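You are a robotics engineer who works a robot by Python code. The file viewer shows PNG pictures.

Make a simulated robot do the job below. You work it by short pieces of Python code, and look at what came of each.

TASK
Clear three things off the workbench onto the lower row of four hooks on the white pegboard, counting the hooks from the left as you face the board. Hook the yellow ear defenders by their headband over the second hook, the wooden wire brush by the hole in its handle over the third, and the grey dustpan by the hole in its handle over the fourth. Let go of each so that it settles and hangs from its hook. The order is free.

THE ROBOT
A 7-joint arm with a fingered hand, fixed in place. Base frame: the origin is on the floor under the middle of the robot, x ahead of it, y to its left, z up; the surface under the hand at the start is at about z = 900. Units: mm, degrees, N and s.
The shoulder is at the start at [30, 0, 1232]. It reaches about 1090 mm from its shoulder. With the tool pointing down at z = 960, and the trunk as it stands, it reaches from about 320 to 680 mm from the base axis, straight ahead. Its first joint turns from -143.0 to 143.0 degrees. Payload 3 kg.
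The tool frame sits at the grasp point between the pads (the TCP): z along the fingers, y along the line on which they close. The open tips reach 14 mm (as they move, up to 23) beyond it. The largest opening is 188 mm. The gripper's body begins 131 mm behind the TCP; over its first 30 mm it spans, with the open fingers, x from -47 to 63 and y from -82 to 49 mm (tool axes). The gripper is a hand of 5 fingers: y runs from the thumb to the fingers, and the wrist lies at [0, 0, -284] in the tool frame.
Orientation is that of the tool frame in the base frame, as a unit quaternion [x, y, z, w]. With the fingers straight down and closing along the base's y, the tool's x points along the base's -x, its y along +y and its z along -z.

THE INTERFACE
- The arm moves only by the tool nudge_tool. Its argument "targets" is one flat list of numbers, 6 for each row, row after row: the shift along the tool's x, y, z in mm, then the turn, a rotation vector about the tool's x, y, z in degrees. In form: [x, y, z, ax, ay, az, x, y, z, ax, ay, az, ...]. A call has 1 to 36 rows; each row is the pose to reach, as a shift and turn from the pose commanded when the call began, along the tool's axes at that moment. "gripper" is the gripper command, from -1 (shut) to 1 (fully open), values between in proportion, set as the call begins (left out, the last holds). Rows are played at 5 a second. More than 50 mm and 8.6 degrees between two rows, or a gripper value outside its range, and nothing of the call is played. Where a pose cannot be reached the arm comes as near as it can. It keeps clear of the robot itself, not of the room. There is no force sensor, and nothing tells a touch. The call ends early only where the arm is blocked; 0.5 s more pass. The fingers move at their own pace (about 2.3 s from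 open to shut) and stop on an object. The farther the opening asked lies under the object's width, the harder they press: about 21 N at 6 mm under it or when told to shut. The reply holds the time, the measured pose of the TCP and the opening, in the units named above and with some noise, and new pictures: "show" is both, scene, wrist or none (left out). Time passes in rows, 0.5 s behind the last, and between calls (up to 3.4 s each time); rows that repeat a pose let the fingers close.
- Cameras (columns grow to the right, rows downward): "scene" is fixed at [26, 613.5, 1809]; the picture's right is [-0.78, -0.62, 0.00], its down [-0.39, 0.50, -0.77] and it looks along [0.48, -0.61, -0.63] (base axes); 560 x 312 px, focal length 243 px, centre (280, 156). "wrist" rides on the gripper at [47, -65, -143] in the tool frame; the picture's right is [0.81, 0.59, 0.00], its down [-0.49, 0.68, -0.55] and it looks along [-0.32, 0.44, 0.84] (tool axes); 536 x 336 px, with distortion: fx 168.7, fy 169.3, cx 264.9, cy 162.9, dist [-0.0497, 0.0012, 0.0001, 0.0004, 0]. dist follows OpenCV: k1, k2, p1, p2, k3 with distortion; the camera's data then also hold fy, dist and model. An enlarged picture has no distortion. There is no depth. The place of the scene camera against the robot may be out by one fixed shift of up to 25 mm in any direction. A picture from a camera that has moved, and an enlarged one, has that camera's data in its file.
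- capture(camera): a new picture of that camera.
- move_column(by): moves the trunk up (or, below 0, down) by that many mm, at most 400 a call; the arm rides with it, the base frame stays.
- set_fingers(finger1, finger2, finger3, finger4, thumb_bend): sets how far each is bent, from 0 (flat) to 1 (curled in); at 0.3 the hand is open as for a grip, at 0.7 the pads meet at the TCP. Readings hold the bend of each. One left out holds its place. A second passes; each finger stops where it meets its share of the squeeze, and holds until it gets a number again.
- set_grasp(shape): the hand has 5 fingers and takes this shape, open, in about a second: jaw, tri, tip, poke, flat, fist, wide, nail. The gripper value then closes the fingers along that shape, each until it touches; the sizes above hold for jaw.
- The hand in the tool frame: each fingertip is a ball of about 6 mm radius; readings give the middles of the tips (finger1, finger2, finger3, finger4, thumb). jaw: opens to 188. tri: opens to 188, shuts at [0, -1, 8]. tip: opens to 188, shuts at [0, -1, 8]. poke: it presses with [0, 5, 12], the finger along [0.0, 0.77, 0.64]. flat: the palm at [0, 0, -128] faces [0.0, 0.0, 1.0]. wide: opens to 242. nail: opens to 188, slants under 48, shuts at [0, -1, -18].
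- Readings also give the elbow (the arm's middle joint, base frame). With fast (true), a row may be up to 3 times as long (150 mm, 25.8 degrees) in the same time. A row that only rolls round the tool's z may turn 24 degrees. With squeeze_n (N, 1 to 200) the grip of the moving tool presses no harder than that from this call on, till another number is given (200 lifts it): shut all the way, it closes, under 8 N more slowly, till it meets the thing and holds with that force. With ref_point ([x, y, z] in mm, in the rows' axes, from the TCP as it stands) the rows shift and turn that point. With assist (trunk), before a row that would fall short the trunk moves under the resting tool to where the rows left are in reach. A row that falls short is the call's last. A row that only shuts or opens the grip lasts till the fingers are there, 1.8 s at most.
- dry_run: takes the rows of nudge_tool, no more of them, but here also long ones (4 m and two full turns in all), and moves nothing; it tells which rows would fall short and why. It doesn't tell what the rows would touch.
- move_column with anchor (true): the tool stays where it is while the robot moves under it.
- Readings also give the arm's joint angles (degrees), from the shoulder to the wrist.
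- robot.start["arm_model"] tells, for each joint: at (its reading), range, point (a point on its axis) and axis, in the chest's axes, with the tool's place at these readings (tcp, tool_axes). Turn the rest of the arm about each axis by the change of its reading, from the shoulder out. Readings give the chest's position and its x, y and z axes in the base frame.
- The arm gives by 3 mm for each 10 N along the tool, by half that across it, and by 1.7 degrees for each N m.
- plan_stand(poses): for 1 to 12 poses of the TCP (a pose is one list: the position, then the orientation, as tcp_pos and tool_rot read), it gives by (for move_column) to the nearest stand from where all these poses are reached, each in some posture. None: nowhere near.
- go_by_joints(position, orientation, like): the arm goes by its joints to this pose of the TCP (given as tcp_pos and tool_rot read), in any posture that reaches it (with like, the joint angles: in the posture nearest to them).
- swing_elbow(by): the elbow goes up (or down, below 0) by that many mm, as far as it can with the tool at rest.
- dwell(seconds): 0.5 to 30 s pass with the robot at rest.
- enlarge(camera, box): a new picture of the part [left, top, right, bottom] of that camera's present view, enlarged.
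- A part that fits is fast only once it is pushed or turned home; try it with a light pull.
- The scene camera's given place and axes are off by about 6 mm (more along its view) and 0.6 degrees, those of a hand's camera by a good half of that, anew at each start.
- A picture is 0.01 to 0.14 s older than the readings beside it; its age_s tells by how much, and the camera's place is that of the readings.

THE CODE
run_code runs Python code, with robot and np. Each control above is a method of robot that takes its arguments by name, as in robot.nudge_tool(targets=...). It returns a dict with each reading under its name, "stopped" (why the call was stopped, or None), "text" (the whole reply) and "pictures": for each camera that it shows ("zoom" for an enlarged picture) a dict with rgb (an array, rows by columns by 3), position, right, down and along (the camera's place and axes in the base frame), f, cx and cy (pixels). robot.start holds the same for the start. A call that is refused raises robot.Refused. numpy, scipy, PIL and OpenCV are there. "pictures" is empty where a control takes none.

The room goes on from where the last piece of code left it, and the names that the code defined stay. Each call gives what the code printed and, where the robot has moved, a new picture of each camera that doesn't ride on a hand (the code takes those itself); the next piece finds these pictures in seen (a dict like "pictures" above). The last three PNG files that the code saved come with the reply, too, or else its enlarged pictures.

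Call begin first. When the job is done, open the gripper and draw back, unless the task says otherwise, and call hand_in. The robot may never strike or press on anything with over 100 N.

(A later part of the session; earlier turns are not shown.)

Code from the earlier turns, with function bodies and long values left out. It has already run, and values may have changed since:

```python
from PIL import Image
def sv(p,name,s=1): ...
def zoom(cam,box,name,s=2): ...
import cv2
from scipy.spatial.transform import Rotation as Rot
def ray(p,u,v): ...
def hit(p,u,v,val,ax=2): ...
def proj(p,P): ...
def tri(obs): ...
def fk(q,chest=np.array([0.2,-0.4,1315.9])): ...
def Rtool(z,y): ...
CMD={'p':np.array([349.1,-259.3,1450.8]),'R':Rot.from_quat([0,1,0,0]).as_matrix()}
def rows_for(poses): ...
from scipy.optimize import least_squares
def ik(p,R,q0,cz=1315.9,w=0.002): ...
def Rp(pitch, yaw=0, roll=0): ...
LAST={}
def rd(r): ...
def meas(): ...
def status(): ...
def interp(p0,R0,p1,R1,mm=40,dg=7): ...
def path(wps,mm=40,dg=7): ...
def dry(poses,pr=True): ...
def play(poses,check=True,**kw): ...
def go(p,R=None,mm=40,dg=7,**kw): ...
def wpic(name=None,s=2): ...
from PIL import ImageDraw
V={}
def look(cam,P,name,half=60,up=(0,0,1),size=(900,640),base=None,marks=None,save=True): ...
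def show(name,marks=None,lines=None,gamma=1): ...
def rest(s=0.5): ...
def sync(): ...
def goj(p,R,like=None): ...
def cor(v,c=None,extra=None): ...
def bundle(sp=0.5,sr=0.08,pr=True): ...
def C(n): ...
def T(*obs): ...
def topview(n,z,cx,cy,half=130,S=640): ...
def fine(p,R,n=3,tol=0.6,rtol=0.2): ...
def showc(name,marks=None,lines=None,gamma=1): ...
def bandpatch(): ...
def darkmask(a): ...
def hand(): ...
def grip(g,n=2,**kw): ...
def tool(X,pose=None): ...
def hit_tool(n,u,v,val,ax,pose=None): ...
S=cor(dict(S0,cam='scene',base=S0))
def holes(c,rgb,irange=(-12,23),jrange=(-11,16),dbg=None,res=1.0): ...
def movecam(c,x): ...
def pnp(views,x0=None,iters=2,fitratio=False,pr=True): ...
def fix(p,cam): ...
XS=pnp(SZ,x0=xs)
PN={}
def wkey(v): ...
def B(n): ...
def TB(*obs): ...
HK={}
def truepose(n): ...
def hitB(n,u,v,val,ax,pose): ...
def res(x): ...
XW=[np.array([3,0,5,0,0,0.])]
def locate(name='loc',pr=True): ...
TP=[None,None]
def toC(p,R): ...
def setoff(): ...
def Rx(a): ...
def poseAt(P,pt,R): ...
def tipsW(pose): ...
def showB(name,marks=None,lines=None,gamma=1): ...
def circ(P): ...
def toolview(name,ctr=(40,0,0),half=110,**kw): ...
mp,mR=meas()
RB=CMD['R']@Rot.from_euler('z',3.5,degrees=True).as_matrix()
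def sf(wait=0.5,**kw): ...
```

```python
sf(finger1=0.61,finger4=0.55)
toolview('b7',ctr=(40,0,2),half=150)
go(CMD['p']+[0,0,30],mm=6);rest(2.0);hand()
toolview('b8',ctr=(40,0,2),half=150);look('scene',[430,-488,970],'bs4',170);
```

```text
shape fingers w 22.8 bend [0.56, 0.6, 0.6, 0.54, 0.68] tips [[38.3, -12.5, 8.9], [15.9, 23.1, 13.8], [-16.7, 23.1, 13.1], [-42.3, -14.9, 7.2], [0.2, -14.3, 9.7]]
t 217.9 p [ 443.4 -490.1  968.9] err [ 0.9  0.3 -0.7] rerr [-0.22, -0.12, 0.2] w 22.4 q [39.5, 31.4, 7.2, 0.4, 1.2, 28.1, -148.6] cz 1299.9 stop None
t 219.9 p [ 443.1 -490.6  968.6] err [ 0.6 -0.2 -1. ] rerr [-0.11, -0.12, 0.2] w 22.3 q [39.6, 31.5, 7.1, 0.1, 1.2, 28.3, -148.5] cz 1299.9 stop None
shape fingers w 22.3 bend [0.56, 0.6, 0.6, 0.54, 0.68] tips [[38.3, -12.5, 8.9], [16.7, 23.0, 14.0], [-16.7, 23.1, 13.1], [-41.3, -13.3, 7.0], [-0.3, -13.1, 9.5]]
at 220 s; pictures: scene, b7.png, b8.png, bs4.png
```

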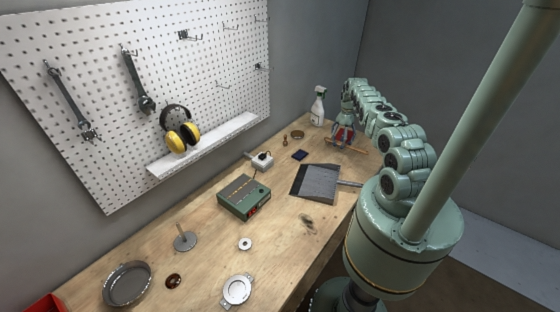

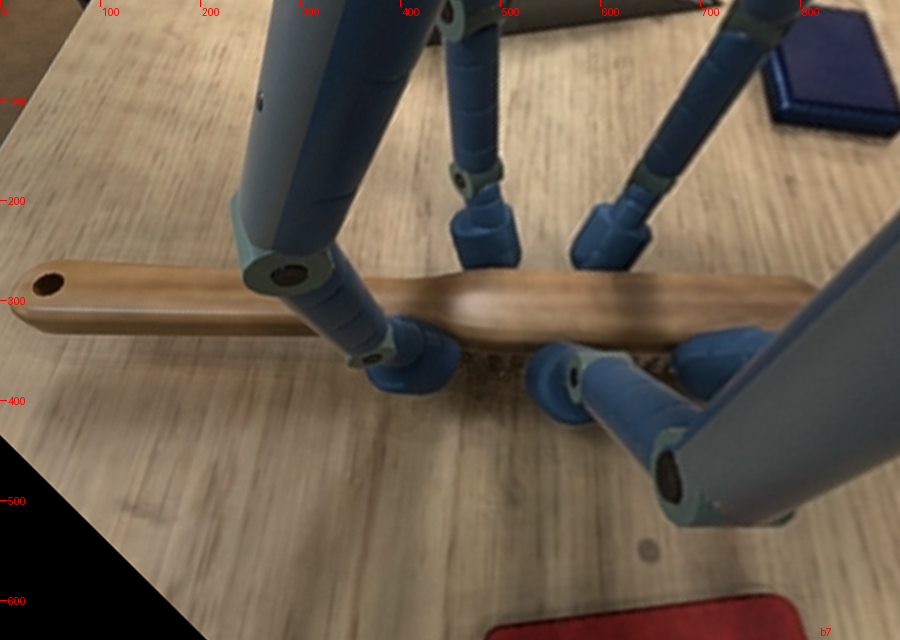

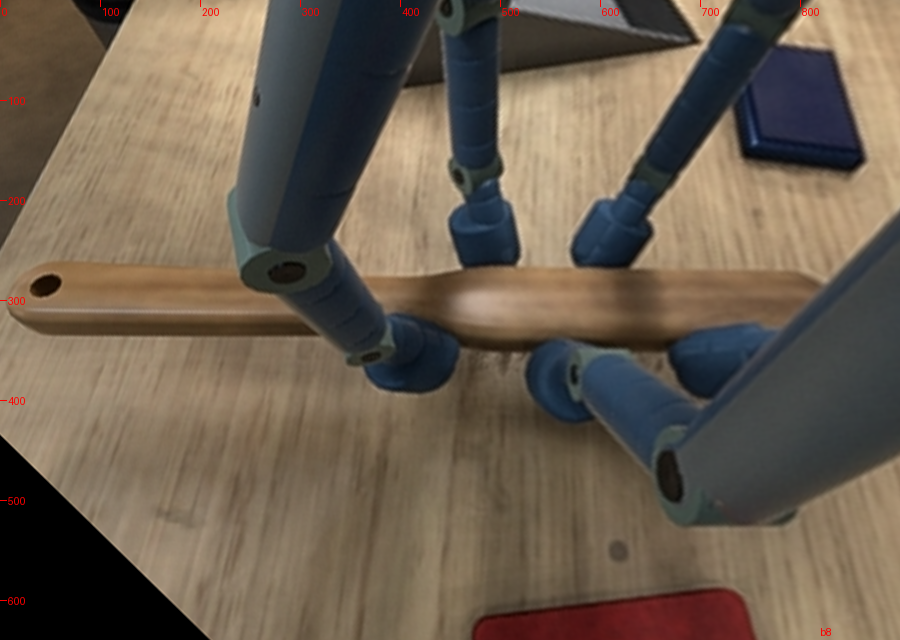

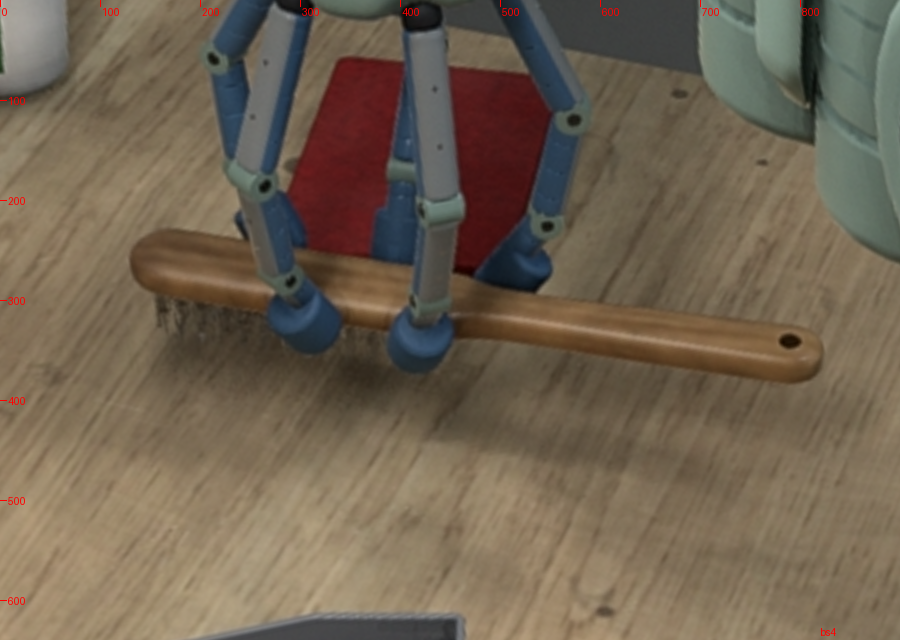

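```python
W_=[([440,-480,1090],RB),([480,-300,1180],Rp(5,0,40)),([510,-120,1250],Rp(15,0,120)),([540,17,1320],Rp(33,0,180))]
dry(path(W_+[([600,17,1330],Rp(33,0,180)),([615,17,1300],Rp(38,0,180)),([670,17,1250],Rp(60,0,180)),([700,17,1240],Rp(72,0,180))]))
ok=play(path(W_,mm=25,dg=6));rest();hand()
XW[0]=np.array([3,0,3,0,0,0.])
locate();toolview('b8',ctr=(40,0,2),half=150);look('scene',[610,17,1350],'bs4',190);
```

```text
would fall short: row 28, 29, 30, 31, 32, 33, 35, 36 (row 28: joint 7 at its end (1 is at the shoulder); short by 2.0 mm and 47.0 degrees; another posture of the arm reaches the last pose; with assist the robot looks for a place from which the rows are in reach)
NOT PLAYED: would fall short: row 36 (row 36: joint 7 at its end (1 is at the shoulder); short by 2.0 mm and 47.0 degrees; another posture of the arm reaches the last pose; with assist the robot looks for a place from which the rows are in reach)
t 220.4 p [ 443.1 -490.6  968.6] err [ 0.6 -0.2 -1. ] rerr [-0.11, -0.12, 0.2] w 22.3 q [39.6, 31.5, 7.1, 0.1, 1.2, 28.3, -148.5] cz 1299.9 stop None
shape fingers w 22.3 bend [0.56, 0.6, 0.6, 0.54, 0.68] tips [[38.3, -12.5, 8.9], [16.7, 23.0, 14.0], [-16.7, 23.1, 13.1], [-41.3, -13.3, 7.0], [-0.3, -13.1, 9.5]]
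Traceback (most recent call last):
  File "code61", line 6, in <module>
    locate();toolview('b8',ctr=(40,0,2),half=150);look('scene',[610,17,1350],'bs4',190);
    ~~~~~~^^
  File "code42", line 6, in locate
    x=pnp([cor(v)],x0=XW[0],iters=3,pr=pr);PN[id(b)]=(x,b);XW[0]=x
  File "code39", line 44, in pnp
    s=least_squares(res,x,loss='cauchy',f_scale=1.5);x=s.x
  File "code39", line 43, in res
    return np.r_[np.concatenate(r),x[6]*0.01]
                 ~~~~~~~~~~~~~~^^^
ValueError: need at least one array to concatenate
at 221 s; pictures: scene
```

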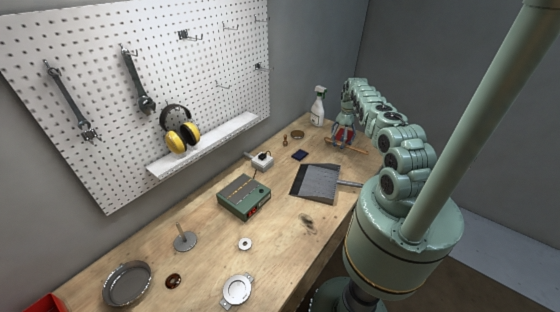

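```python
def tcp_for(H,el,s,yaw=0):
    R=Rp(el,yaw,180);return np.array(H,float)-R@[s,0,0],R
for cz in(1300,1200,1100,1000):
    print('cz',cz)
    for H,el,s in[([670,17,1420],33,156),([740,17,1405],28,156),([740,17,1405],35,156),([750,17,1388],50,156),([755,17,1386],72,156),([730,-246,1405],30,80),([740,-246,1390],50,80),([745,-246,1386],80,80)]:
        p,R=tcp_for(H,el,s);q,e=ik(p,R,np.array([0 if H[1]>0 else 20,10,0,15,0,20,90.]),cz,w=0.02);print(el,p,q,round(e,1))
im=Image.fromarray(seen['scene']['rgb'].astype(np.uint8)).resize((1120,624),Image.LANCZOS);d=ImageDraw.Draw(im)
SB=movecam(S,XS);a=np.linspace(0,2*np.pi,60)
for z,r in((1200,150),(1100,165),(1020,165)):
    d.line([tuple(x*2) for x in proj(SB,np.c_[r*np.cos(a),r*np.sin(a),np.full(60,z)])],fill=(255,0,255))
im.save('body.png')
```

```text
cz 1300
33 [ 539.2   17.  1335. ] [-2.   7.6 -1.2 21.1  0.4 13.3 93.4] 0.0
28 [ 602.3   17.  1331.8] [-1.8 10.9 -0.7 14.4 -0.1 20.6 92.9] 0.0
35 [ 612.2   17.  1315.5] [-1.6 11.1 -1.1 17.  -0.2 14.6 93.5] 0.0
50 [ 649.7   17.  1268.5] [ 1.  14.5 -3.9 19.9  2.2  2.3 95. ] 0.0
72 [ 706.8   17.  1237.6] [ -0.7  21.1  -1.1  18.8   4.4 -10.1  88. ] 0.0
30 [ 660.7 -246.  1365. ] [24.9 19.8  2.4 -4.2 12.7 36.8 67.6] 1.2
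50 [ 688.6 -246.  1328.7] [22.8 16.3  8.8 10.3 24.3 16.8 40.4] 0.0
80 [ 731.1 -246.  1307.2] [ 32.8  21.9  -8.9  13.6 -39.1  -9.5 130.1] 0.0
cz 1200
33 [ 539.2   17.  1335. ] [-2.   4.6 -0.9 17.   0.1 21.8 93. ] 0.0
28 [ 602.3   17.  1331.8] [-1.9  9.1 -0.5  9.8 -0.3 28.5 92.5] 0.0
35 [ 612.2   17.  1315.5] [-1.8  8.4 -0.8 13.4 -0.3 22.1 92.9] 0.0
50 [ 649.7   17.  1268.5] [-0.9 10.3 -2.  18.3 -0.2  8.7 94.7] 0.0
72 [ 706.8   17.  1237.6] [ 0.9 15.9 -2.7 19.7  5.8 -6.1 88.9] 0.0
30 [ 660.7 -246.  1365. ] [24.3 16.9  2.6 -4.6 12.2 38.7 69.6] 31.5
50 [ 688.6 -246.  1328.7] [24.9 14.3  5.7  6.5 19.8 23.  54.1] 0.0
80 [ 731.1 -246.  1307.2] [ -5.8  16.1  35.3   9.7  52.6  14.6 -14.7] 0.0
cz 1100
33 [ 539.2   17.  1335. ] [-2.   3.9 -0.7 10.6 -0.1 31.  92.7] 0.0
28 [ 602.3   17.  1331.8] [-3.5 10.2  0.3  0.9 -2.2 39.  91.6] 4.3
35 [ 612.2   17.  1315.5] [-2.   8.  -0.5  6.8 -0.6 31.3 92.4] 0.0
50 [ 649.7   17.  1268.5] [-1.5  7.5 -1.2 14.6 -0.6 16.4 93.6] 0.0
72 [ 706.8   17.  1237.6] [ 2.6 11.3 -4.5 18.5  5.4  0.  92.5] 0.0
30 [ 660.7 -246.  1365. ] [24.3 14.   2.5 -4.  11.8 39.  71. ] 71.4
50 [ 688.6 -246.  1328.7] [26.1 16.2  4.  -4.2 20.7 34.2 69.1] 6.1
80 [ 731.1 -246.  1307.2] [ 6.5 13.7 24.3 10.  42.9 14.   8. ] 0.0
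cz 1000
33 [ 539.2   17.  1335. ] [-5.   4.9  0.3  3.2 -3.7 39.  91.9] 19.1
28 [ 602.3   17.  1331.8] [-3.7  7.7  0.2  0.9 -2.5 39.  91.5] 56.9
35 [ 612.2   17.  1315.5] [-3.6  8.8  0.1 -0.5 -2.5 39.  91.4] 24.4
50 [ 649.7   17.  1268.5] [-1.8  6.8 -0.7  8.3 -0.9 25.4 92.8] 0.0
72 [ 706.8   17.  1237.6] [ 0.4  8.2 -3.  15.4 -0.9  7.3 96.6] 0.0
30 [ 660.7 -246.  1365. ] [23.9 11.6  2.6 -3.8 11.5 39.  72.4] 118.7
50 [ 688.6 -246.  1328.7] [25.  13.7  4.  -4.3 19.  34.8 71.9] 48.2
80 [ 731.1 -246.  1307.2] [20.9 13.  11.   6.3 38.2 17.6 38.5] 0.0
at 221 s; pictures: body.png
```

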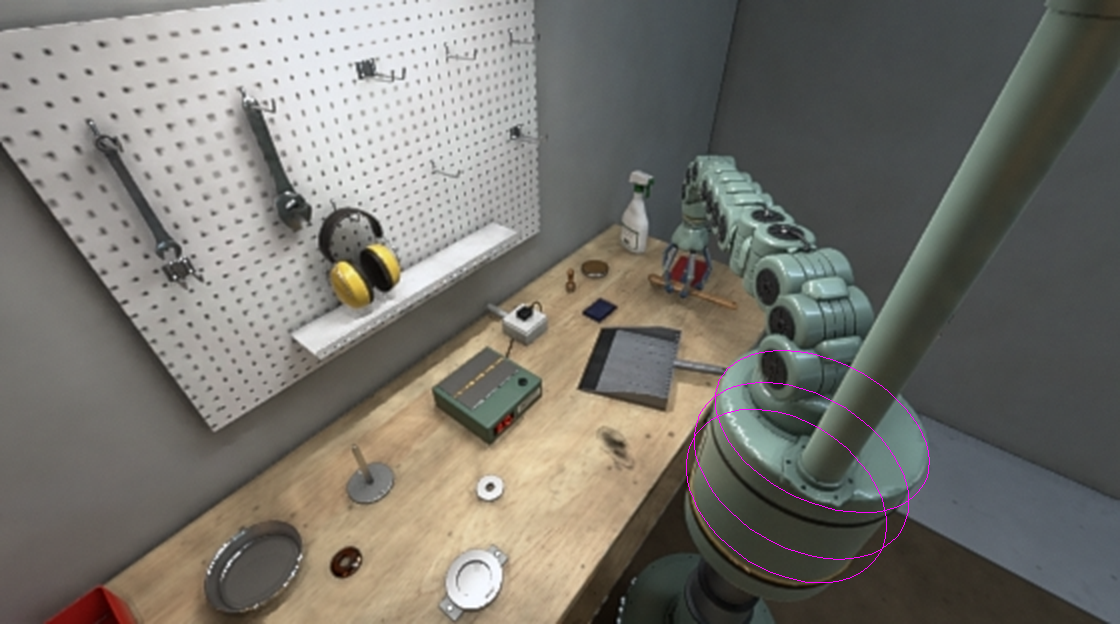

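```python
W_=[([440,-480,1090],RB),([490,-300,1200],Rp(0,0,30)),([530,-100,1270],Rp(5,0,120)),([540,17,1300],Rp(12,0,180))]
dry(path(W_))
ok=play(path(W_,mm=25,dg=6));rest();hand()
if ok:toolview('b8',ctr=(40,0,2),half=150)
```

```text
would fall short: row 32 (row 32: joint 3, 6 at its end (1 is at the shoulder); short by 3.0 mm and 75.0 degrees; another posture of the arm reaches the last pose; with assist the robot looks for a place from which the rows are in reach)
NOT PLAYED: would fall short: row 36 (row 36: joint 3, 6, 7 at its end (1 is at the shoulder); short by 3.0 mm and 74.0 degrees; another posture of the arm reaches the last pose; with assist the robot looks for a place from which the rows are in reach)
t 221.4 p [ 443.1 -490.6  968.6] err [ 0.6 -0.2 -1. ] rerr [-0.11, -0.12, 0.2] w 22.3 q [39.6, 31.5, 7.1, 0.1, 1.2, 28.3, -148.5] cz 1299.9 stop None
shape fingers w 22.3 bend [0.56, 0.6, 0.6, 0.54, 0.68] tips [[38.3, -12.5, 8.9], [16.7, 23.0, 14.0], [-16.7, 23.1, 13.1], [-41.3, -13.3, 7.0], [-0.3, -13.1, 9.5]]
at 221 s; pictures: scene
```

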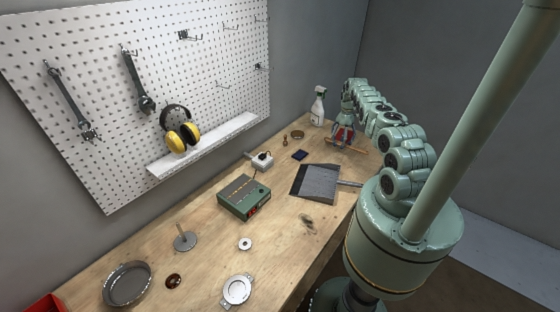

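```python
def rows_for(poses):
    out=[];prev=np.zeros(3)
    for p,R in poses:
        rv=Rot.from_matrix(CMD['R'].T@R).as_rotvec(degrees=True);a=np.linalg.norm(rv)
        if a>1e-6:
            alt=rv*(a-360)/a
            if np.linalg.norm(alt-prev)<np.linalg.norm(rv-prev):rv=alt
        prev=rv
        out+=list(CMD['R'].T@(np.asarray(p)-CMD['p']))+list(rv)
    return [float(x) for x in out]
dry(path(W_))
ok=play(path(W_[:3],mm=25,dg=6)) and play(path(W_[3:],mm=25,dg=6));rest();hand()
if ok:toolview('b8',ctr=(40,0,2),half=150)
```

```text
every row is in reach
t 227.8 p [ 529.5  -99.4 1270. ] err [-0.5  0.6  0. ] rerr [-0.11, -0.09, 0.21] w 21.1 q [20.3, 10.4, -6.2, 16.0, 11.7, 26.4, 14.9] cz 1299.9 stop None
t 230.5 p [ 541.1   16.1 1299.8] err [ 1.1 -0.9 -0.2] rerr [0.13, 0.07, -0.1] w 21.1 q [17.2, 7.0, -14.3, 17.6, 28.4, 24.9, 81.9] cz 1299.9 stop None
t 231.0 p [ 540.6   16.4 1299.9] err [ 0.6 -0.6 -0.1] rerr [0.09, -0.06, 0.24] w 21.1 q [17.2, 7.0, -14.3, 17.6, 28.4, 24.9, 81.7] cz 1299.9 stop None
shape fingers w 21.1 bend [0.56, 0.59, 0.59, 0.56, 0.68] tips [[36.3, -11.5, 8.6], [16.6, 23.8, 13.0], [-18.3, 22.9, 12.6], [-38.0, -12.2, 7.0], [-0.3, -12.0, 8.9]]
at 231 s; pictures: scene, b8.png
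```

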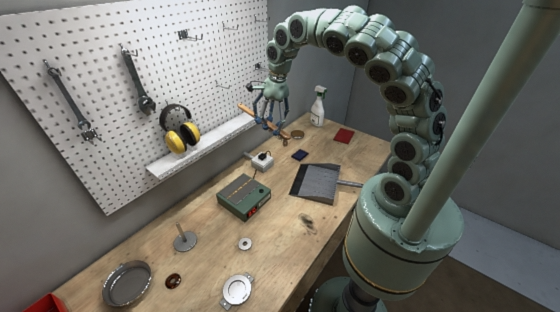

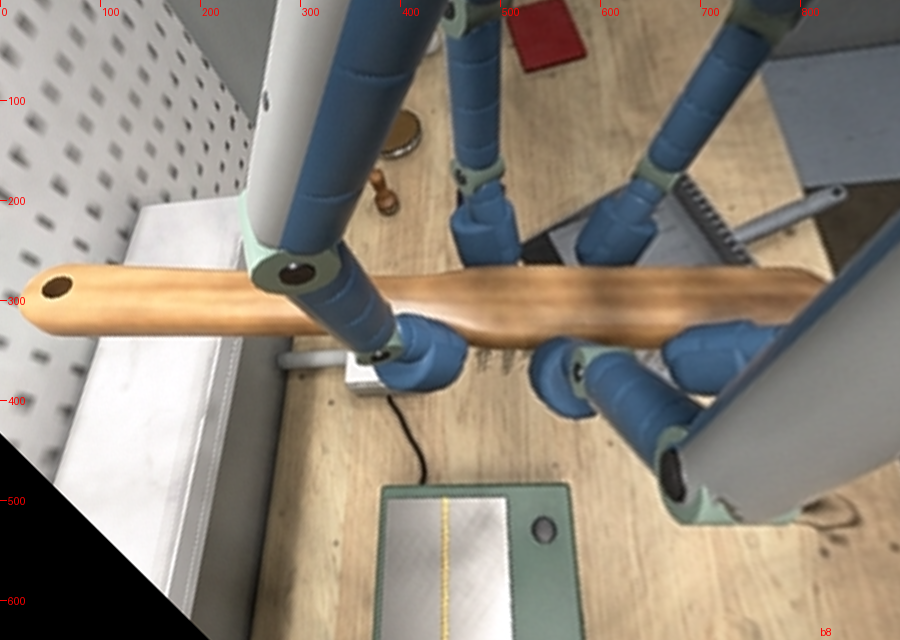

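```python
go([520,17,1310],Rp(32,0,180),mm=25,dg=6)
r=rd(robot.move_column(by=-110,anchor=True));status()
q,e=ik(CMD['p'],CMD['R'],np.array([-2,5,0,17,0,22,92.]),LAST['chest position'][2],w=0.02);print(q,e)
goj(CMD['p'],CMD['R'],like=q);rest();hand()
XW[0]=np.array([3,0,3,0,0,0.])
locate();print(TP[0]);toolview('b8',ctr=(40,0,2),half=150);look('scene',[600,17,1350],'bs4',190);
```

```text
t 232.5 p [ 519.9   15.5 1309.6] err [-0.1 -1.5 -0.4] rerr [0.08, 0.2, 0.14] w 20.7 q [3.2, 0.3, -9.6, 29.0, 32.7, 11.4, 69.9] cz 1299.9 stop None
t 234.8 p [ 520.1   15.9 1309.4] err [ 0.1 -1.1 -0.6] rerr [0.14, -0.05, -0.08] w 20.2 q [13.3, -1.0, -12.1, 22.8, 32.5, 20.3, 74.3] cz 1191.1 stop None
[-2.6  4.2 -0.7 18.6 -0.4 20.4 93.4] 0.0021485648192615327
t 236.2 p [ 520.    15.9 1309.2] err [ 0.  -1.1 -0.8] rerr [0.09, 0.2, -0.33] w 20.2 q [-1.2, -0.2, -1.5, 23.0, 2.2, 18.9, 91.7] cz 1191.0 stop None
t 236.7 p [ 520.    16.  1309.3] err [ 0.  -1.  -0.7] rerr [0.09, 0.2, -0.33] w 20.2 q [-1.2, -0.2, -1.5, 23.0, 2.3, 18.9, 91.7] cz 1191.0 stop None
shape fingers w 20.2 bend [0.57, 0.59, 0.59, 0.56, 0.68] tips [[34.7, -11.3, 8.5], [18.6, 23.8, 15.7], [-17.6, 25.0, 12.6], [-37.3, -11.8, 6.5], [0.7, -12.4, 7.2]]
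pnp n 65 med 0.52 x [2.4, 3.25, -1.24, -0.07, 0.03, -0.39, 0.0] sd [0.83, 0.69, 0.92, 0.06, 0.14, 0.11]
[ 521.8   18.9 1308.2]
at 237 s; pictures: scene, b8.png, bs4.png
```

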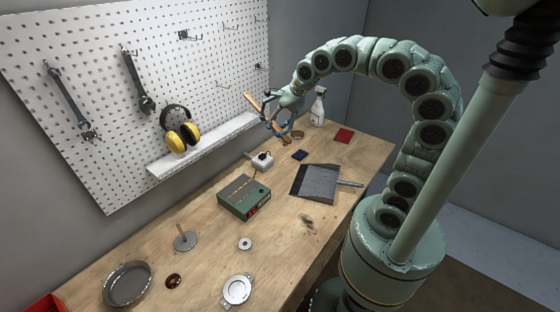

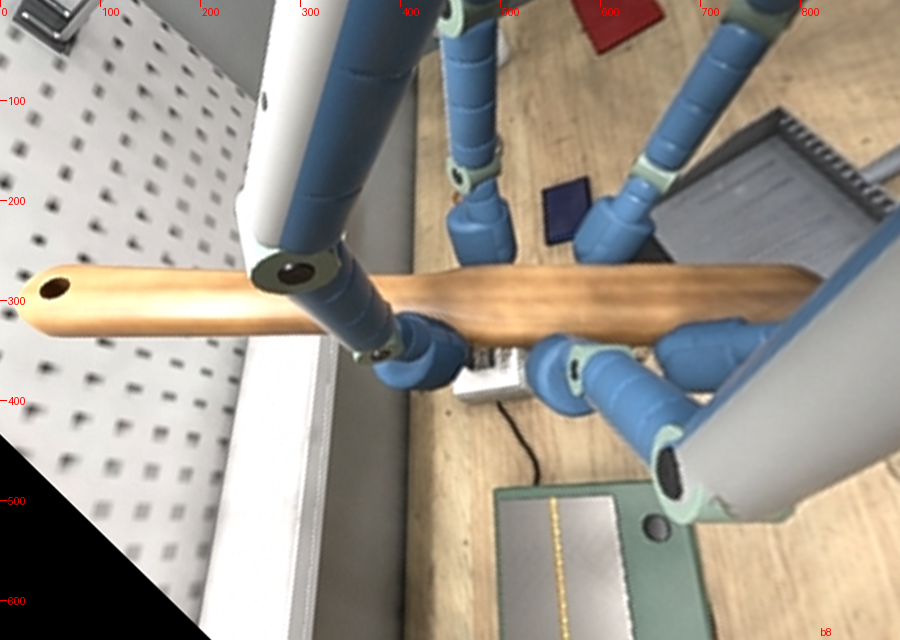

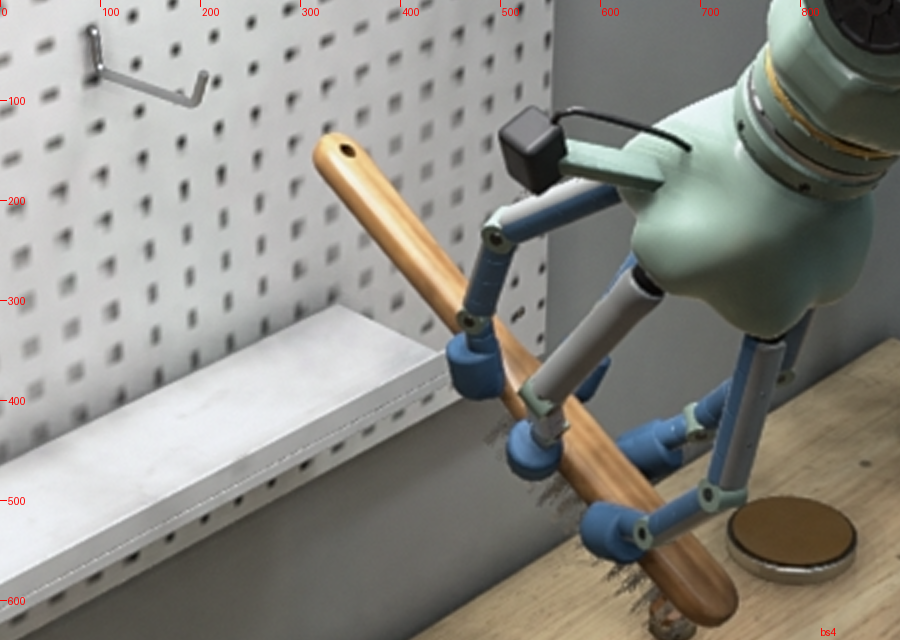

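```python
def wz(b,boxes):
    out=[]
    for bx in boxes:
        z=robot.enlarge(camera='wrist',box=bx)['pictures']['zoom'];out.append(cor(dict(z,cam='wrist',base=b)))
    return out
def locate(name='loc',pr=True,wait=0.5,boxes=([280,0,440,100],[380,0,536,100],[380,90,536,190],[280,90,440,190],[400,180,536,300],[150,0,310,100])):
    if wait:rd(robot.dwell(seconds=wait))
    b=wpic();v=dict(b,cam='wrist',base=b,mpose=meas());V[name]=v
    x=pnp([cor(v)],x0=XW[0],iters=2,pr=False)
    x=pnp([cor(v)]+wz(b,[list(k) for k in boxes]),x0=x,iters=2,pr=pr);PN[id(b)]=(x,b);XW[0]=x
    TP[:]=truepose(v);return TP[0],TP[1]
locate(wait=0);b=V['loc']['base']
Hn=TP[0]+TP[1]@[155,4,-3]
look('wrist',Hn-TP[1][:,0]*12,'hw',28,base=b);look('scene',Hn-TP[1][:,0]*12,'hs',40)
look('wrist',TP[0]+TP[1]@[20,0,0],'hw2',170,base=b);
```

```text
pnp n 167 med 0.61 x [1.91, 3.22, -1.44, -0.06, -0.01, -0.34, 0.0] sd [0.52, 0.45, 0.54, 0.04, 0.08, 0.07]
at 237 s; pictures: hw.png, hs.png, hw2.png
```

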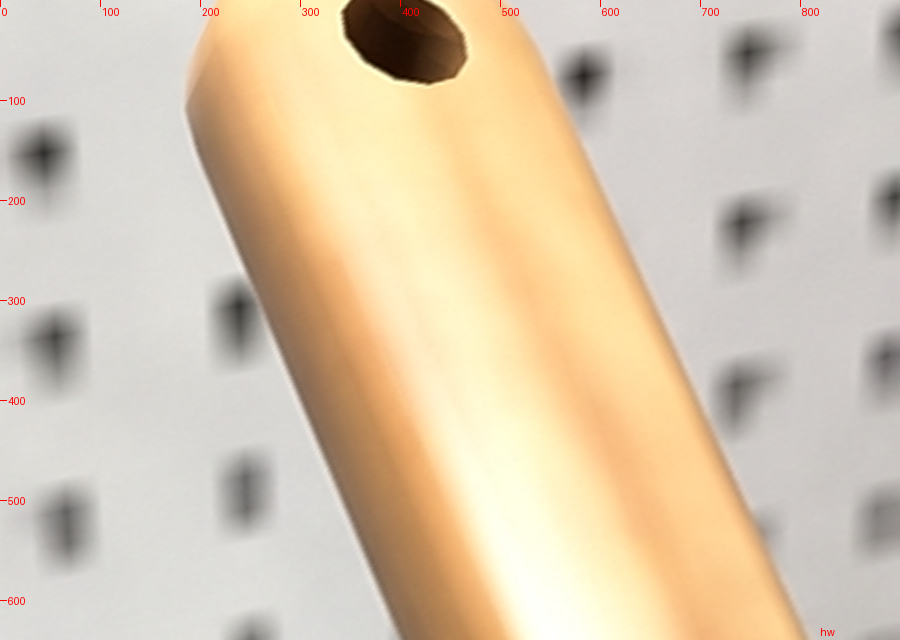

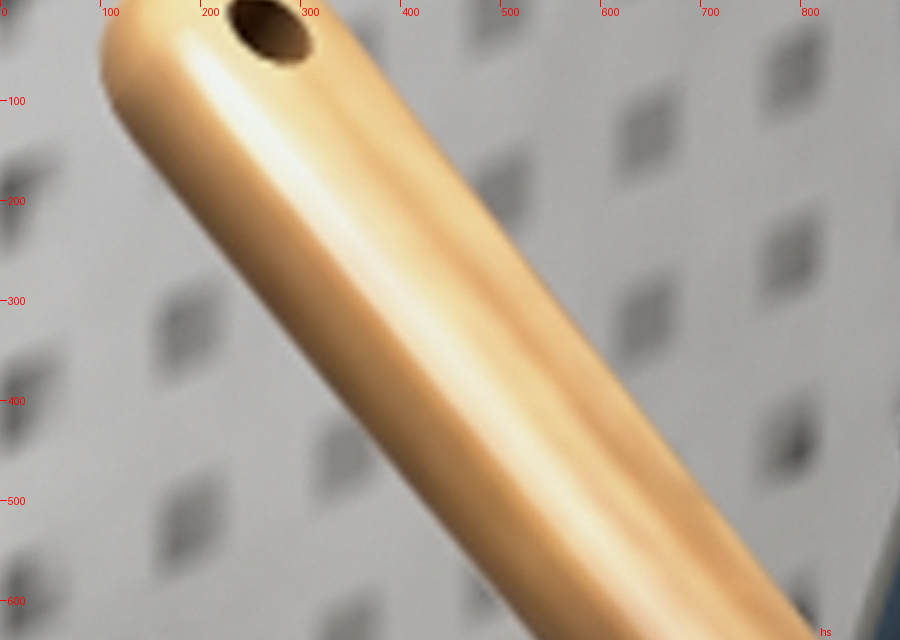

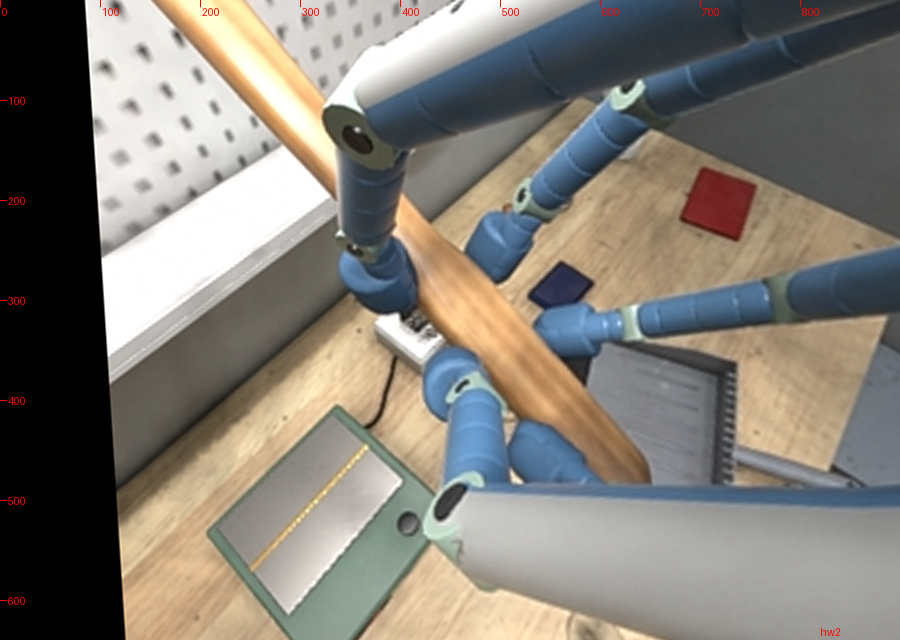

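```python
X,e=TB(('hw',404,38),('hs',270,28));print(X,e,tool(X,TP))
def blob(name,P,rad=9,thr=0.5):
    c=B(name);g=cv2.cvtColor(V[name]['rgb'],cv2.COLOR_RGB2GRAY).astype(np.float32);u,v=proj(c,P);k=c['f']/np.linalg.norm(P-c['position'])
    yy,xx=np.mgrid[:g.shape[0],:g.shape[1]];m=np.hypot(xx-u,yy-v)<rad*k
    lo,hi=np.percentile(g[m],3),np.percentile(g[m],70);bw=((g<lo+(hi-lo)*thr)&m).astype(np.uint8)
    n,lab,st,ce=cv2.connectedComponentsWithStats(bw);i=1+np.argmax(st[1:,4])
    ct=cv2.findContours((lab==i).astype(np.uint8),cv2.RETR_EXTERNAL,cv2.CHAIN_APPROX_NONE)[0][0][:,0].astype(float)
    hull=cv2.convexHull(ct.astype(np.float32))[:,0];M=cv2.moments(hull)
    return np.array([M['m10']/M['m00'],M['m01']/M['m00']]),ct
def woodmask(name):
    a=V[name]['rgb'].astype(np.float32);return (a[...,0]-a[...,2])/(a.sum(2)/3+5)
def midline(name,P,d,ss):
    c=B(name);m=woodmask(name);out=[]
    for s in ss:
        p0=proj(c,P+d*s);t=proj(c,P+d*(s+1))-p0;t/=np.linalg.norm(t);n=np.array([-t[1],t[0]]);k=c['f']/np.linalg.norm(P+d*s-c['position'])
        q=np.linspace(-22,22,441)*k;pts=(p0+q[:,None]*n).astype(np.float32)
        w=cv2.remap(m,pts[:,:1],pts[:,1:],cv2.INTER_LINEAR)[:,0];idx=np.where(w>0.16)[0]
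        if len(idx)<50 or idx[0]==0 or idx[-1]==440:continue
        out.append(p0+n*(q[idx[0]]+q[idx[-1]])/2)
    return np.array(out)
def brushpose(X,d,b,pr=True,mode='bend'):
    look('wrist',X-d*12,'hw',42,base=b,save=False);look('scene',X-d*25,'hs',75,save=False)
    cw_,ctw=blob('hw',X);cs_,cts=blob('hs',X);X,e=TB(('hw',*cw_),('hs',*cs_))
    ns=[]
    for n,ss in(('hw',np.arange(-5,-38,-3)),('hs',np.arange(-5,-66,-4))):
        ml=midline(n,X,d,ss);ds=np.array([ray(B(n),*p)[1] for p in ml]);ns.append((np.linalg.svd(ds)[2][2],B(n)['position']))
    ax=np.cross(ns[0][0],ns[1][0]);ax/=np.linalg.norm(ax);ax*=np.sign(ax@d)
    foot=np.linalg.solve(np.array([ns[0][0],ns[1][0],ax]),[ns[0][0]@ns[0][1],ns[1][0]@ns[1][1],ax@X])
    def res(x):
        nn=TP[1]@np.array([x[0],x[1],1]);nn/=np.linalg.norm(nn);r=[]
        for n,ct in(('hw',ctw),('hs',cts)):
            c=B(n)
            for p in ct[::8]:
                o,dd=ray(c,*p);Q=o+dd*((X-o)@nn)/(dd@nn);r.append(np.linalg.norm(Q-X)-x[2])
        return r
    s=least_squares(res,[0,0,4.4])
    if pr:print('rim',X,np.round(e,2),'tool',tool(X,TP),'axis',np.round(ax@TP[1],3).tolist(),'foot-rim',np.round((foot-X)@TP[1],2).tolist(),'ellipse normal',np.round(s.x,2).tolist())
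    return X,ax,foot
X,ax,foot=brushpose(X,TP[1][:,0],b)
showB('hw',marks=[X,foot]);showB('hs',marks=[X,foot])
```

```text
[ 652.2   12.8 1392.9] [0.5 0.5] [155.9   4.7  -2.8]
rim [ 652.2   12.8 1393. ] [0.4 0.4] tool [155.9   4.6  -2.9] axis [1.0, -0.017, -0.015] foot-rim [0.02, -2.52, 4.15] ellipse normal [0.07, -0.11, 3.84]
at 237 s; pictures: _hw.png, _hs.png
```

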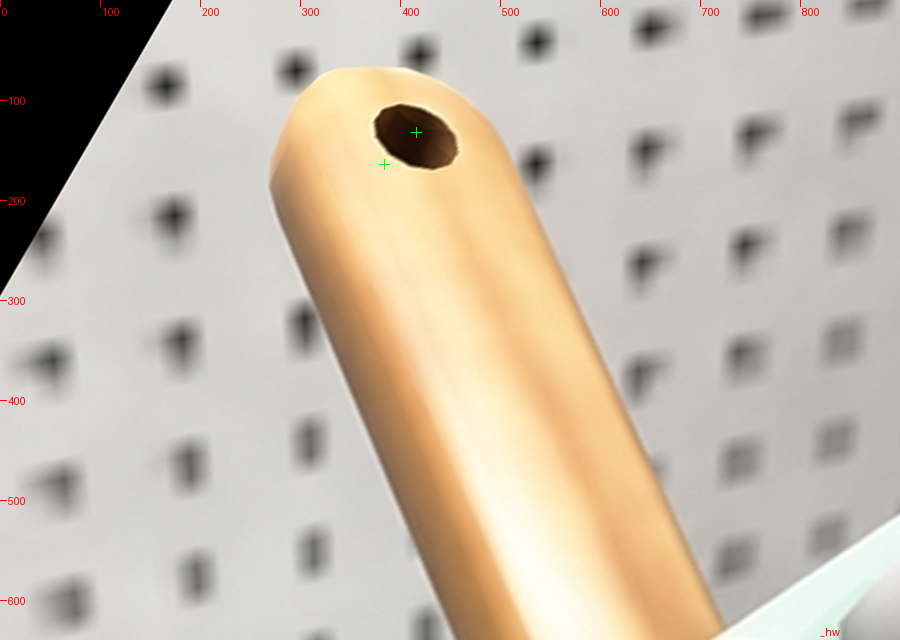

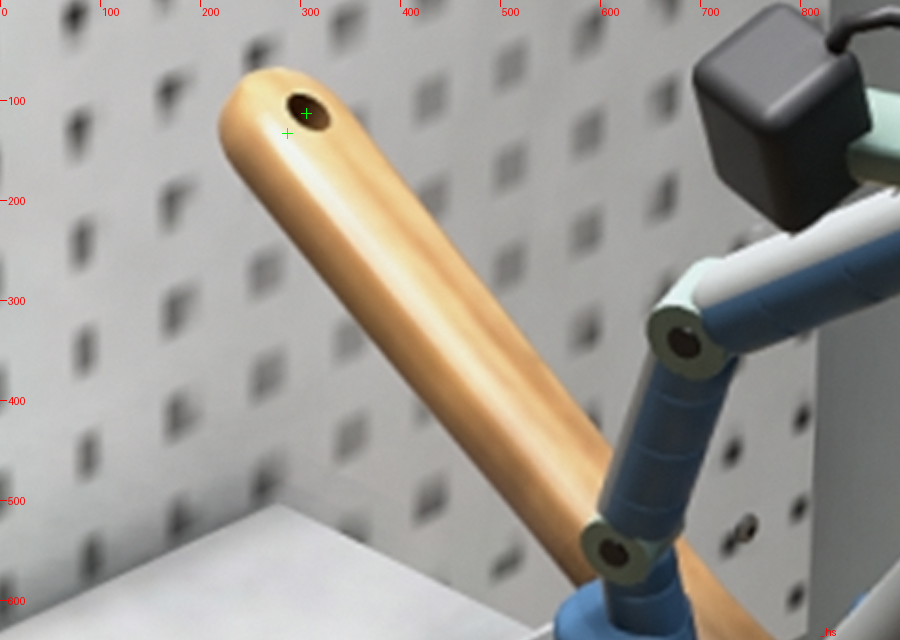

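```python
def wire2d(tip,bend,root,Rb=4.0):
    tip,bend,root=[np.array([p[0],p[2]]) for p in(tip,bend,root)]
    a=(tip-bend)/np.linalg.norm(tip-bend);b=(root-bend)/np.linalg.norm(root-bend);bis=(a+b)/np.linalg.norm(a+b);h=np.arccos(a@b)/2
    vtx=bend-bis*Rb*(1/np.sin(h)-1);a=(tip-vtx)/np.linalg.norm(tip-vtx);L=Rb/np.tan(h)
    p0,p1=vtx+a*L,vtx+b*L;t=np.linspace(0,1,12)[:,None]
    return np.vstack([np.linspace(tip,p0,40),(1-t)**2*p0+2*t*(1-t)*vtx+t**2*p1,np.linspace(p1,p1+b*45,90)]),vtx,a
def clear2d(Wp,M,el,D,t,rw,endl=13):
    e=np.radians(el);u=np.array([np.cos(e),np.sin(e)]);n=np.array([np.sin(e),-np.cos(e)])
    d=Wp[None]-M[:,None];U=d@u;N=d@n
    dn=np.maximum(abs(N)-t/2,0)
    d1=np.hypot(np.maximum(np.maximum(D/2-U,U-endl),0),dn);d2=np.hypot(np.maximum(U+D/2,0),dn)
    thr=((abs(U)<D/2)&(abs(N)<t/2)).any(1)
    return np.where(thr,np.minimum(d1,d2).min(1)-rw,-9)
W3,vtx3,a3=wire2d(HK['h3tip'],HK['h3bend'],HK['h3root']);print(vtx3,np.degrees(np.arctan2(a3[1],-a3[0])))
gx,gz=np.meshgrid(np.arange(-14,16,0.2),np.arange(-6,24,0.2));G=np.c_[gx.ravel(),gz.ravel()]
for el in range(25,80,5):
    cl=clear2d(W3,G+vtx3,el,8.7,13.3,2.2);dist=np.linalg.norm(G,axis=1)
    s=''
    for lim in(0.0,0.4):
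        ok=(cl>lim)&(G[:,1]<13)
        if ok.any():
            Q=G[ok];i=np.argmax(Q[:,0]-Q[:,1]);j=np.argmin(Q[:,0]-Q[:,1]);s+=f' >{lim}: from {Q[j]} to {Q[i]}'
    m=np.where(dist<4.5,cl,-9);i=np.argmax(m);print(el,'best near bend',G[i],round(m[i],2),s)
```

```text
[ 747.7 1386.5] 65.64862399704025
25 best near bend [0.4 4.4] -1.48  >0.0: from [-8.  12.8] to [-0.4  6. ] >0.4: from [-7.6 12.8] to [-1.2  6.6]
30 best near bend [0.6 4.4] -0.86  >0.0: from [-7.6 12.8] to [-0.4  5.4] >0.4: from [-7.  12.8] to [-1.2  5.8]
35 best near bend [0.2 4.4] -0.26  >0.0: from [-7.  12.8] to [-0.4  4.8] >0.4: from [-6.6 12.8] to [-1.2  5.2]
40 best near bend [-0.8  4.4] 0.35  >0.0: from [-6.4 12.8] to [-0.2  4.2] >0.4: from [-2.6  6.4] to [-1.   4.6]
45 best near bend [-0.8  4. ] 0.42  >0.0: from [-2.   5.6] to [0.2 3.4] >0.4: from [-0.8  4. ] to [-0.6  3.8]
50 best near bend [0.2 3. ] 0.27  >0.0: from [-0.4  3.8] to [1.  2.6]
55 best near bend [1.6 2. ] 0.17  >0.0: from [1.  2.6] to [2.2 1.8]
60 best near bend [2.4 1.4] 0.22  >0.0: from [2. 2.] to [3.2 1.2]
65 best near bend [3.6 0.8] 0.38  >0.0: from [3.  1.4] to [5.8 0.2]
70 best near bend [4.4 0.8] 0.36  >0.0: from [3.8 1.4] to [15.8 -1. ] >0.4: from [4.6 0.6] to [6.4 0. ]
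75 best near bend [4.2 1.6] -0.12  >0.0: from [4.4 1.4] to [15.8 -1.8] >0.4: from [5.2 0.6] to [15.8 -1.4]
at 237 s; pictures: none, as the robot has not moved
```

```python
OB={}
def setobj(rim,u,n,t):
    u=np.array(u,float);u/=np.linalg.norm(u);n=np.array(n,float);n-=u*(n@u);n/=np.linalg.norm(n)
    OB.update(rim=np.array(rim,float),u=u,n=n,t=t,M=np.array(rim)+n*t/2,F=np.column_stack([u,np.cross(n,u),n]))
def Fel(el):
    e=np.radians(el);u=np.array([np.cos(e),0,np.sin(e)]);n=np.array([np.sin(e),0,-np.cos(e)]);return np.column_stack([u,np.cross(n,u),n])
def opose(M,el):
    R=Fel(el)@OB['F'].T;return np.asarray(M,float)-R@OB['M'],R
setobj([155.9,4.6,-2.9],[1,-0.017,-0.015],[0.013,-0.11,1],13.3)
VX=np.array([vtx3[0],17.1,vtx3[1]]);AT=np.array([a3[0],0,a3[1]]);print(VX+AT*19.75)
def onaxis(t):return VX+AT*t
pl=[opose(onaxis(40)+[-45,0,5],28),opose(onaxis(39),28),opose(onaxis(14),28),opose(VX+[-0.8,0,4],45),opose(VX+[2.4,0,1.4],60),opose(VX+[5,0,.5],70)]
setoff();dry(path([toC(*p) for p in pl],mm=15,dg=4))
play(path([toC(*p) for p in pl[:2]],mm=12,dg=4))
def check(target=None,pr=True,wait=0.5,save=True):
    locate(pr=False,wait=wait);setoff()
    X,ax,foot=brushpose(TP[0]+TP[1]@OB['rim'],TP[1]@OB['u'],V['loc']['base'])
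    n=TP[1]@OB['n'];M=X+n*OB['t']/2
    print('hole mid - vertex',M-VX,'elev',round(np.degrees(np.arcsin(ax[2])),1),'lateral to tip axis (u,y)',np.round([(M-VX)@Fel(90-np.degrees(np.arctan2(AT[2],-AT[0])))[:,0],M[1]-VX[1]],2).tolist(),'along',round((M-VX)@AT,1))
    if save:
        showB('hw',marks=[X,X+n*OB['t'],HK[HN+'tip']]);showB('hs',marks=[X,X+n*OB['t'],HK[HN+'tip']])
    return X,ax,M
HN='h3'
X,ax,M=check()
```

```text
[ 739.6   17.1 1404.5]
every row is in reach
t 240.0 p [ 591.    23.1 1355.1] err [ 0.9  0.7 -0.4] rerr [0.03, -0.17, 0.08] w 20.2 q [1.7, 7.0, -5.3, 11.7, 1.9, 28.3, 96.7] cz 1191.0 stop None
rim [ 728.    17.2 1428.2] [0. 0.] tool [156.6   5.   -1.4] axis [1.0, 0.003, 0.023] foot-rim [-0.19, -0.2, 8.35] ellipse normal [-0.0, -0.19, 4.11]
hole mid - vertex [-16.6   0.1  35.8] elev 26.2 lateral to tip axis (u,y) [-0.31, 0.15] along 39.5
at 241 s; pictures: scene, _hw.png, _hs.png
```

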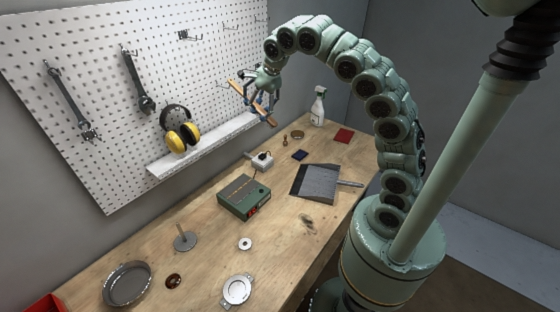

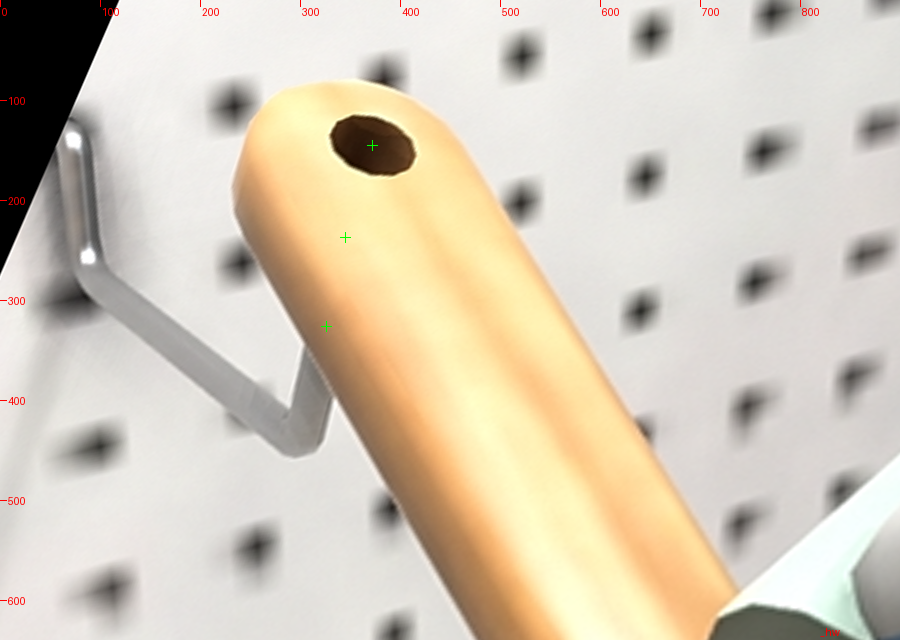

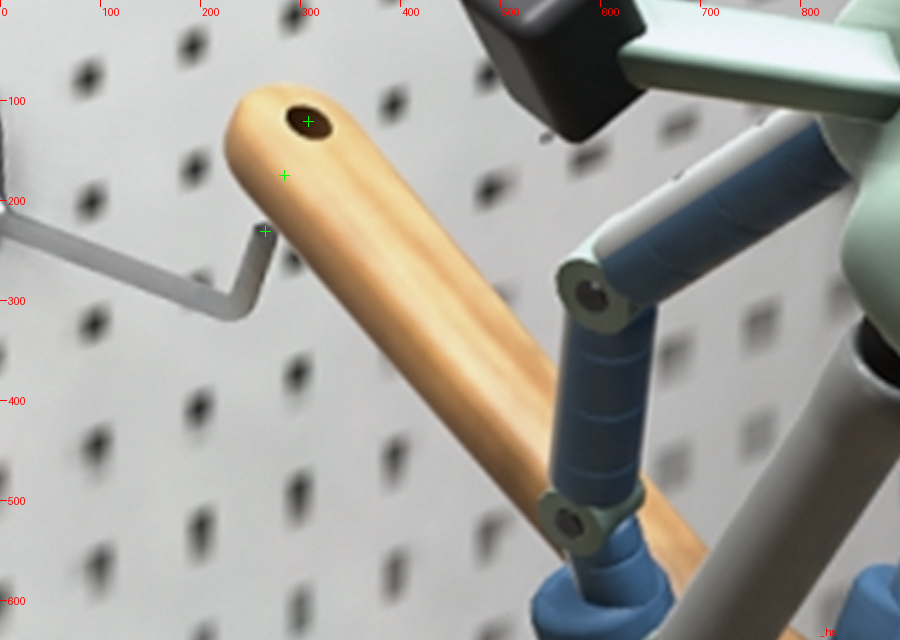

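```python
setobj(tool(X,TP),[1,-0.005,0.005],[0.0,-0.12,1],13.3)
def step(M,el,mm=2,dg=2):
    return play(path([toC(*opose(M,el))],mm=mm,dg=dg),check=False)
step(onaxis(29),28,mm=3);X,ax,M=check()
```

```text
t 242.0 p [ 596.5   20.9 1344.5] err [ 0.7 -0.4  0.5] rerr [0.23, 0.1, 0.03] w 20.2 q [1.7, 6.8, -5.7, 12.6, 1.8, 27.1, 96.9] cz 1191.0 stop None
rim [ 732.    16.7 1419.4] [0. 0.] tool [156.6   4.9  -1.5] axis [0.999, -0.028, -0.038] foot-rim [0.15, -1.79, 5.19] ellipse normal [-0.0, -0.19, 4.1]
hole mid - vertex [-12.6  -0.4  27. ] elev 30.0 lateral to tip axis (u,y) [-0.41, -0.39] along 29.8
at 242 s; pictures: scene, _hw.png, _hs.png
```

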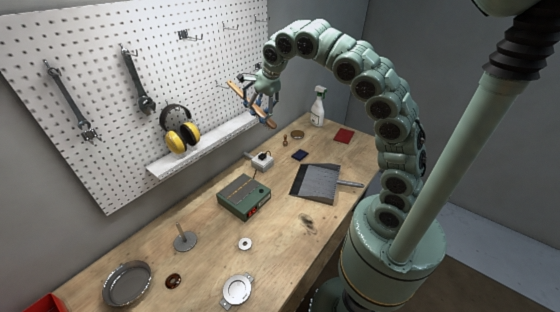

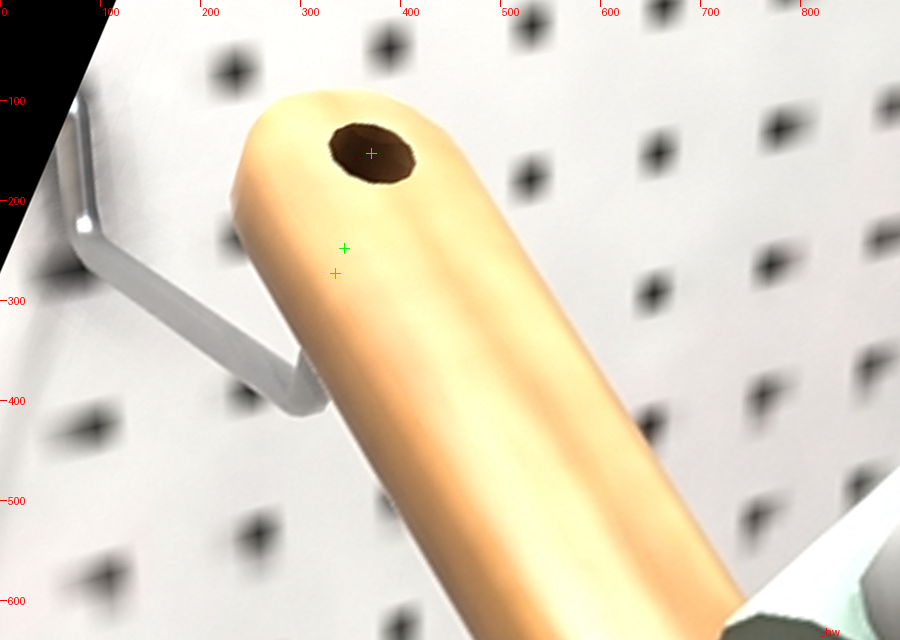

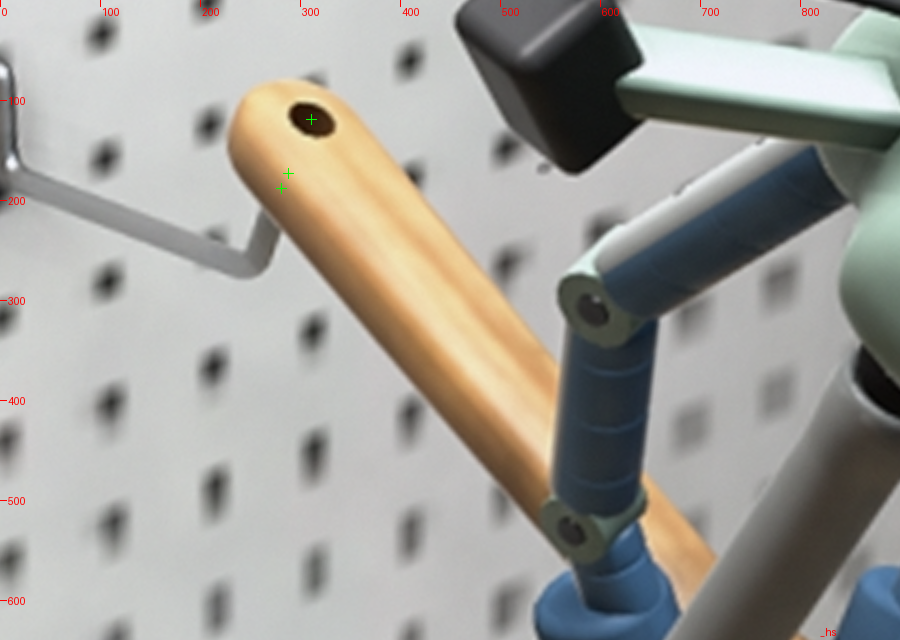

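```python
step(onaxis(22),28,mm=2);X,ax,M=check()
dfl=tool(X,TP)-OB['rim'];print('deflection',dfl)
if np.linalg.norm(dfl)<1.5:
    step(onaxis(14),29,mm=2);X,ax,M=check();print('deflection',tool(X,TP)-OB['rim'])
```

```text
t 243.7 p [ 599.5   22.4 1335.8] err [-0.2  0.6 -0.6] rerr [-0.04, 0.14, 0.25] w 20.1 q [1.7, 6.8, -6.0, 13.1, 1.9, 26.3, 97.2] cz 1191.0 stop None
rim [ 735.3   18.2 1412. ] [0. 0.] tool [156.2   4.8  -2. ] axis [0.999, -0.032, -0.043] foot-rim [0.16, -1.83, 5.16] ellipse normal [-0.01, -0.18, 4.11]
hole mid - vertex [-9.3  1.  19.6] elev 30.5 lateral to tip axis (u,y) [-0.4, 1.04] along 21.7
deflection [-0.5 -0.2 -0.6]
t 245.6 p [ 604.7   22.7 1327.2] err [ 0.9  1.4 -0.2] rerr [-0.06, 0.2, 0.13] w 20.1 q [1.5, 6.6, -6.1, 14.1, 2.1, 24.9, 97.4] cz 1191.0 stop None
rim [ 738.4   17.7 1405.3] [0. 0.] tool [156.2   4.7  -2. ] axis [0.999, -0.029, -0.036] foot-rim [0.13, -1.84, 5.13] ellipse normal [0.0, -0.19, 4.1]
hole mid - vertex [-6.1  0.6 13. ] elev 31.1 lateral to tip axis (u,y) [-0.21, 0.64] along 14.3
deflection [-0.5 -0.3 -0.5]
at 246 s; pictures: scene, _hw.png, _hs.png
```

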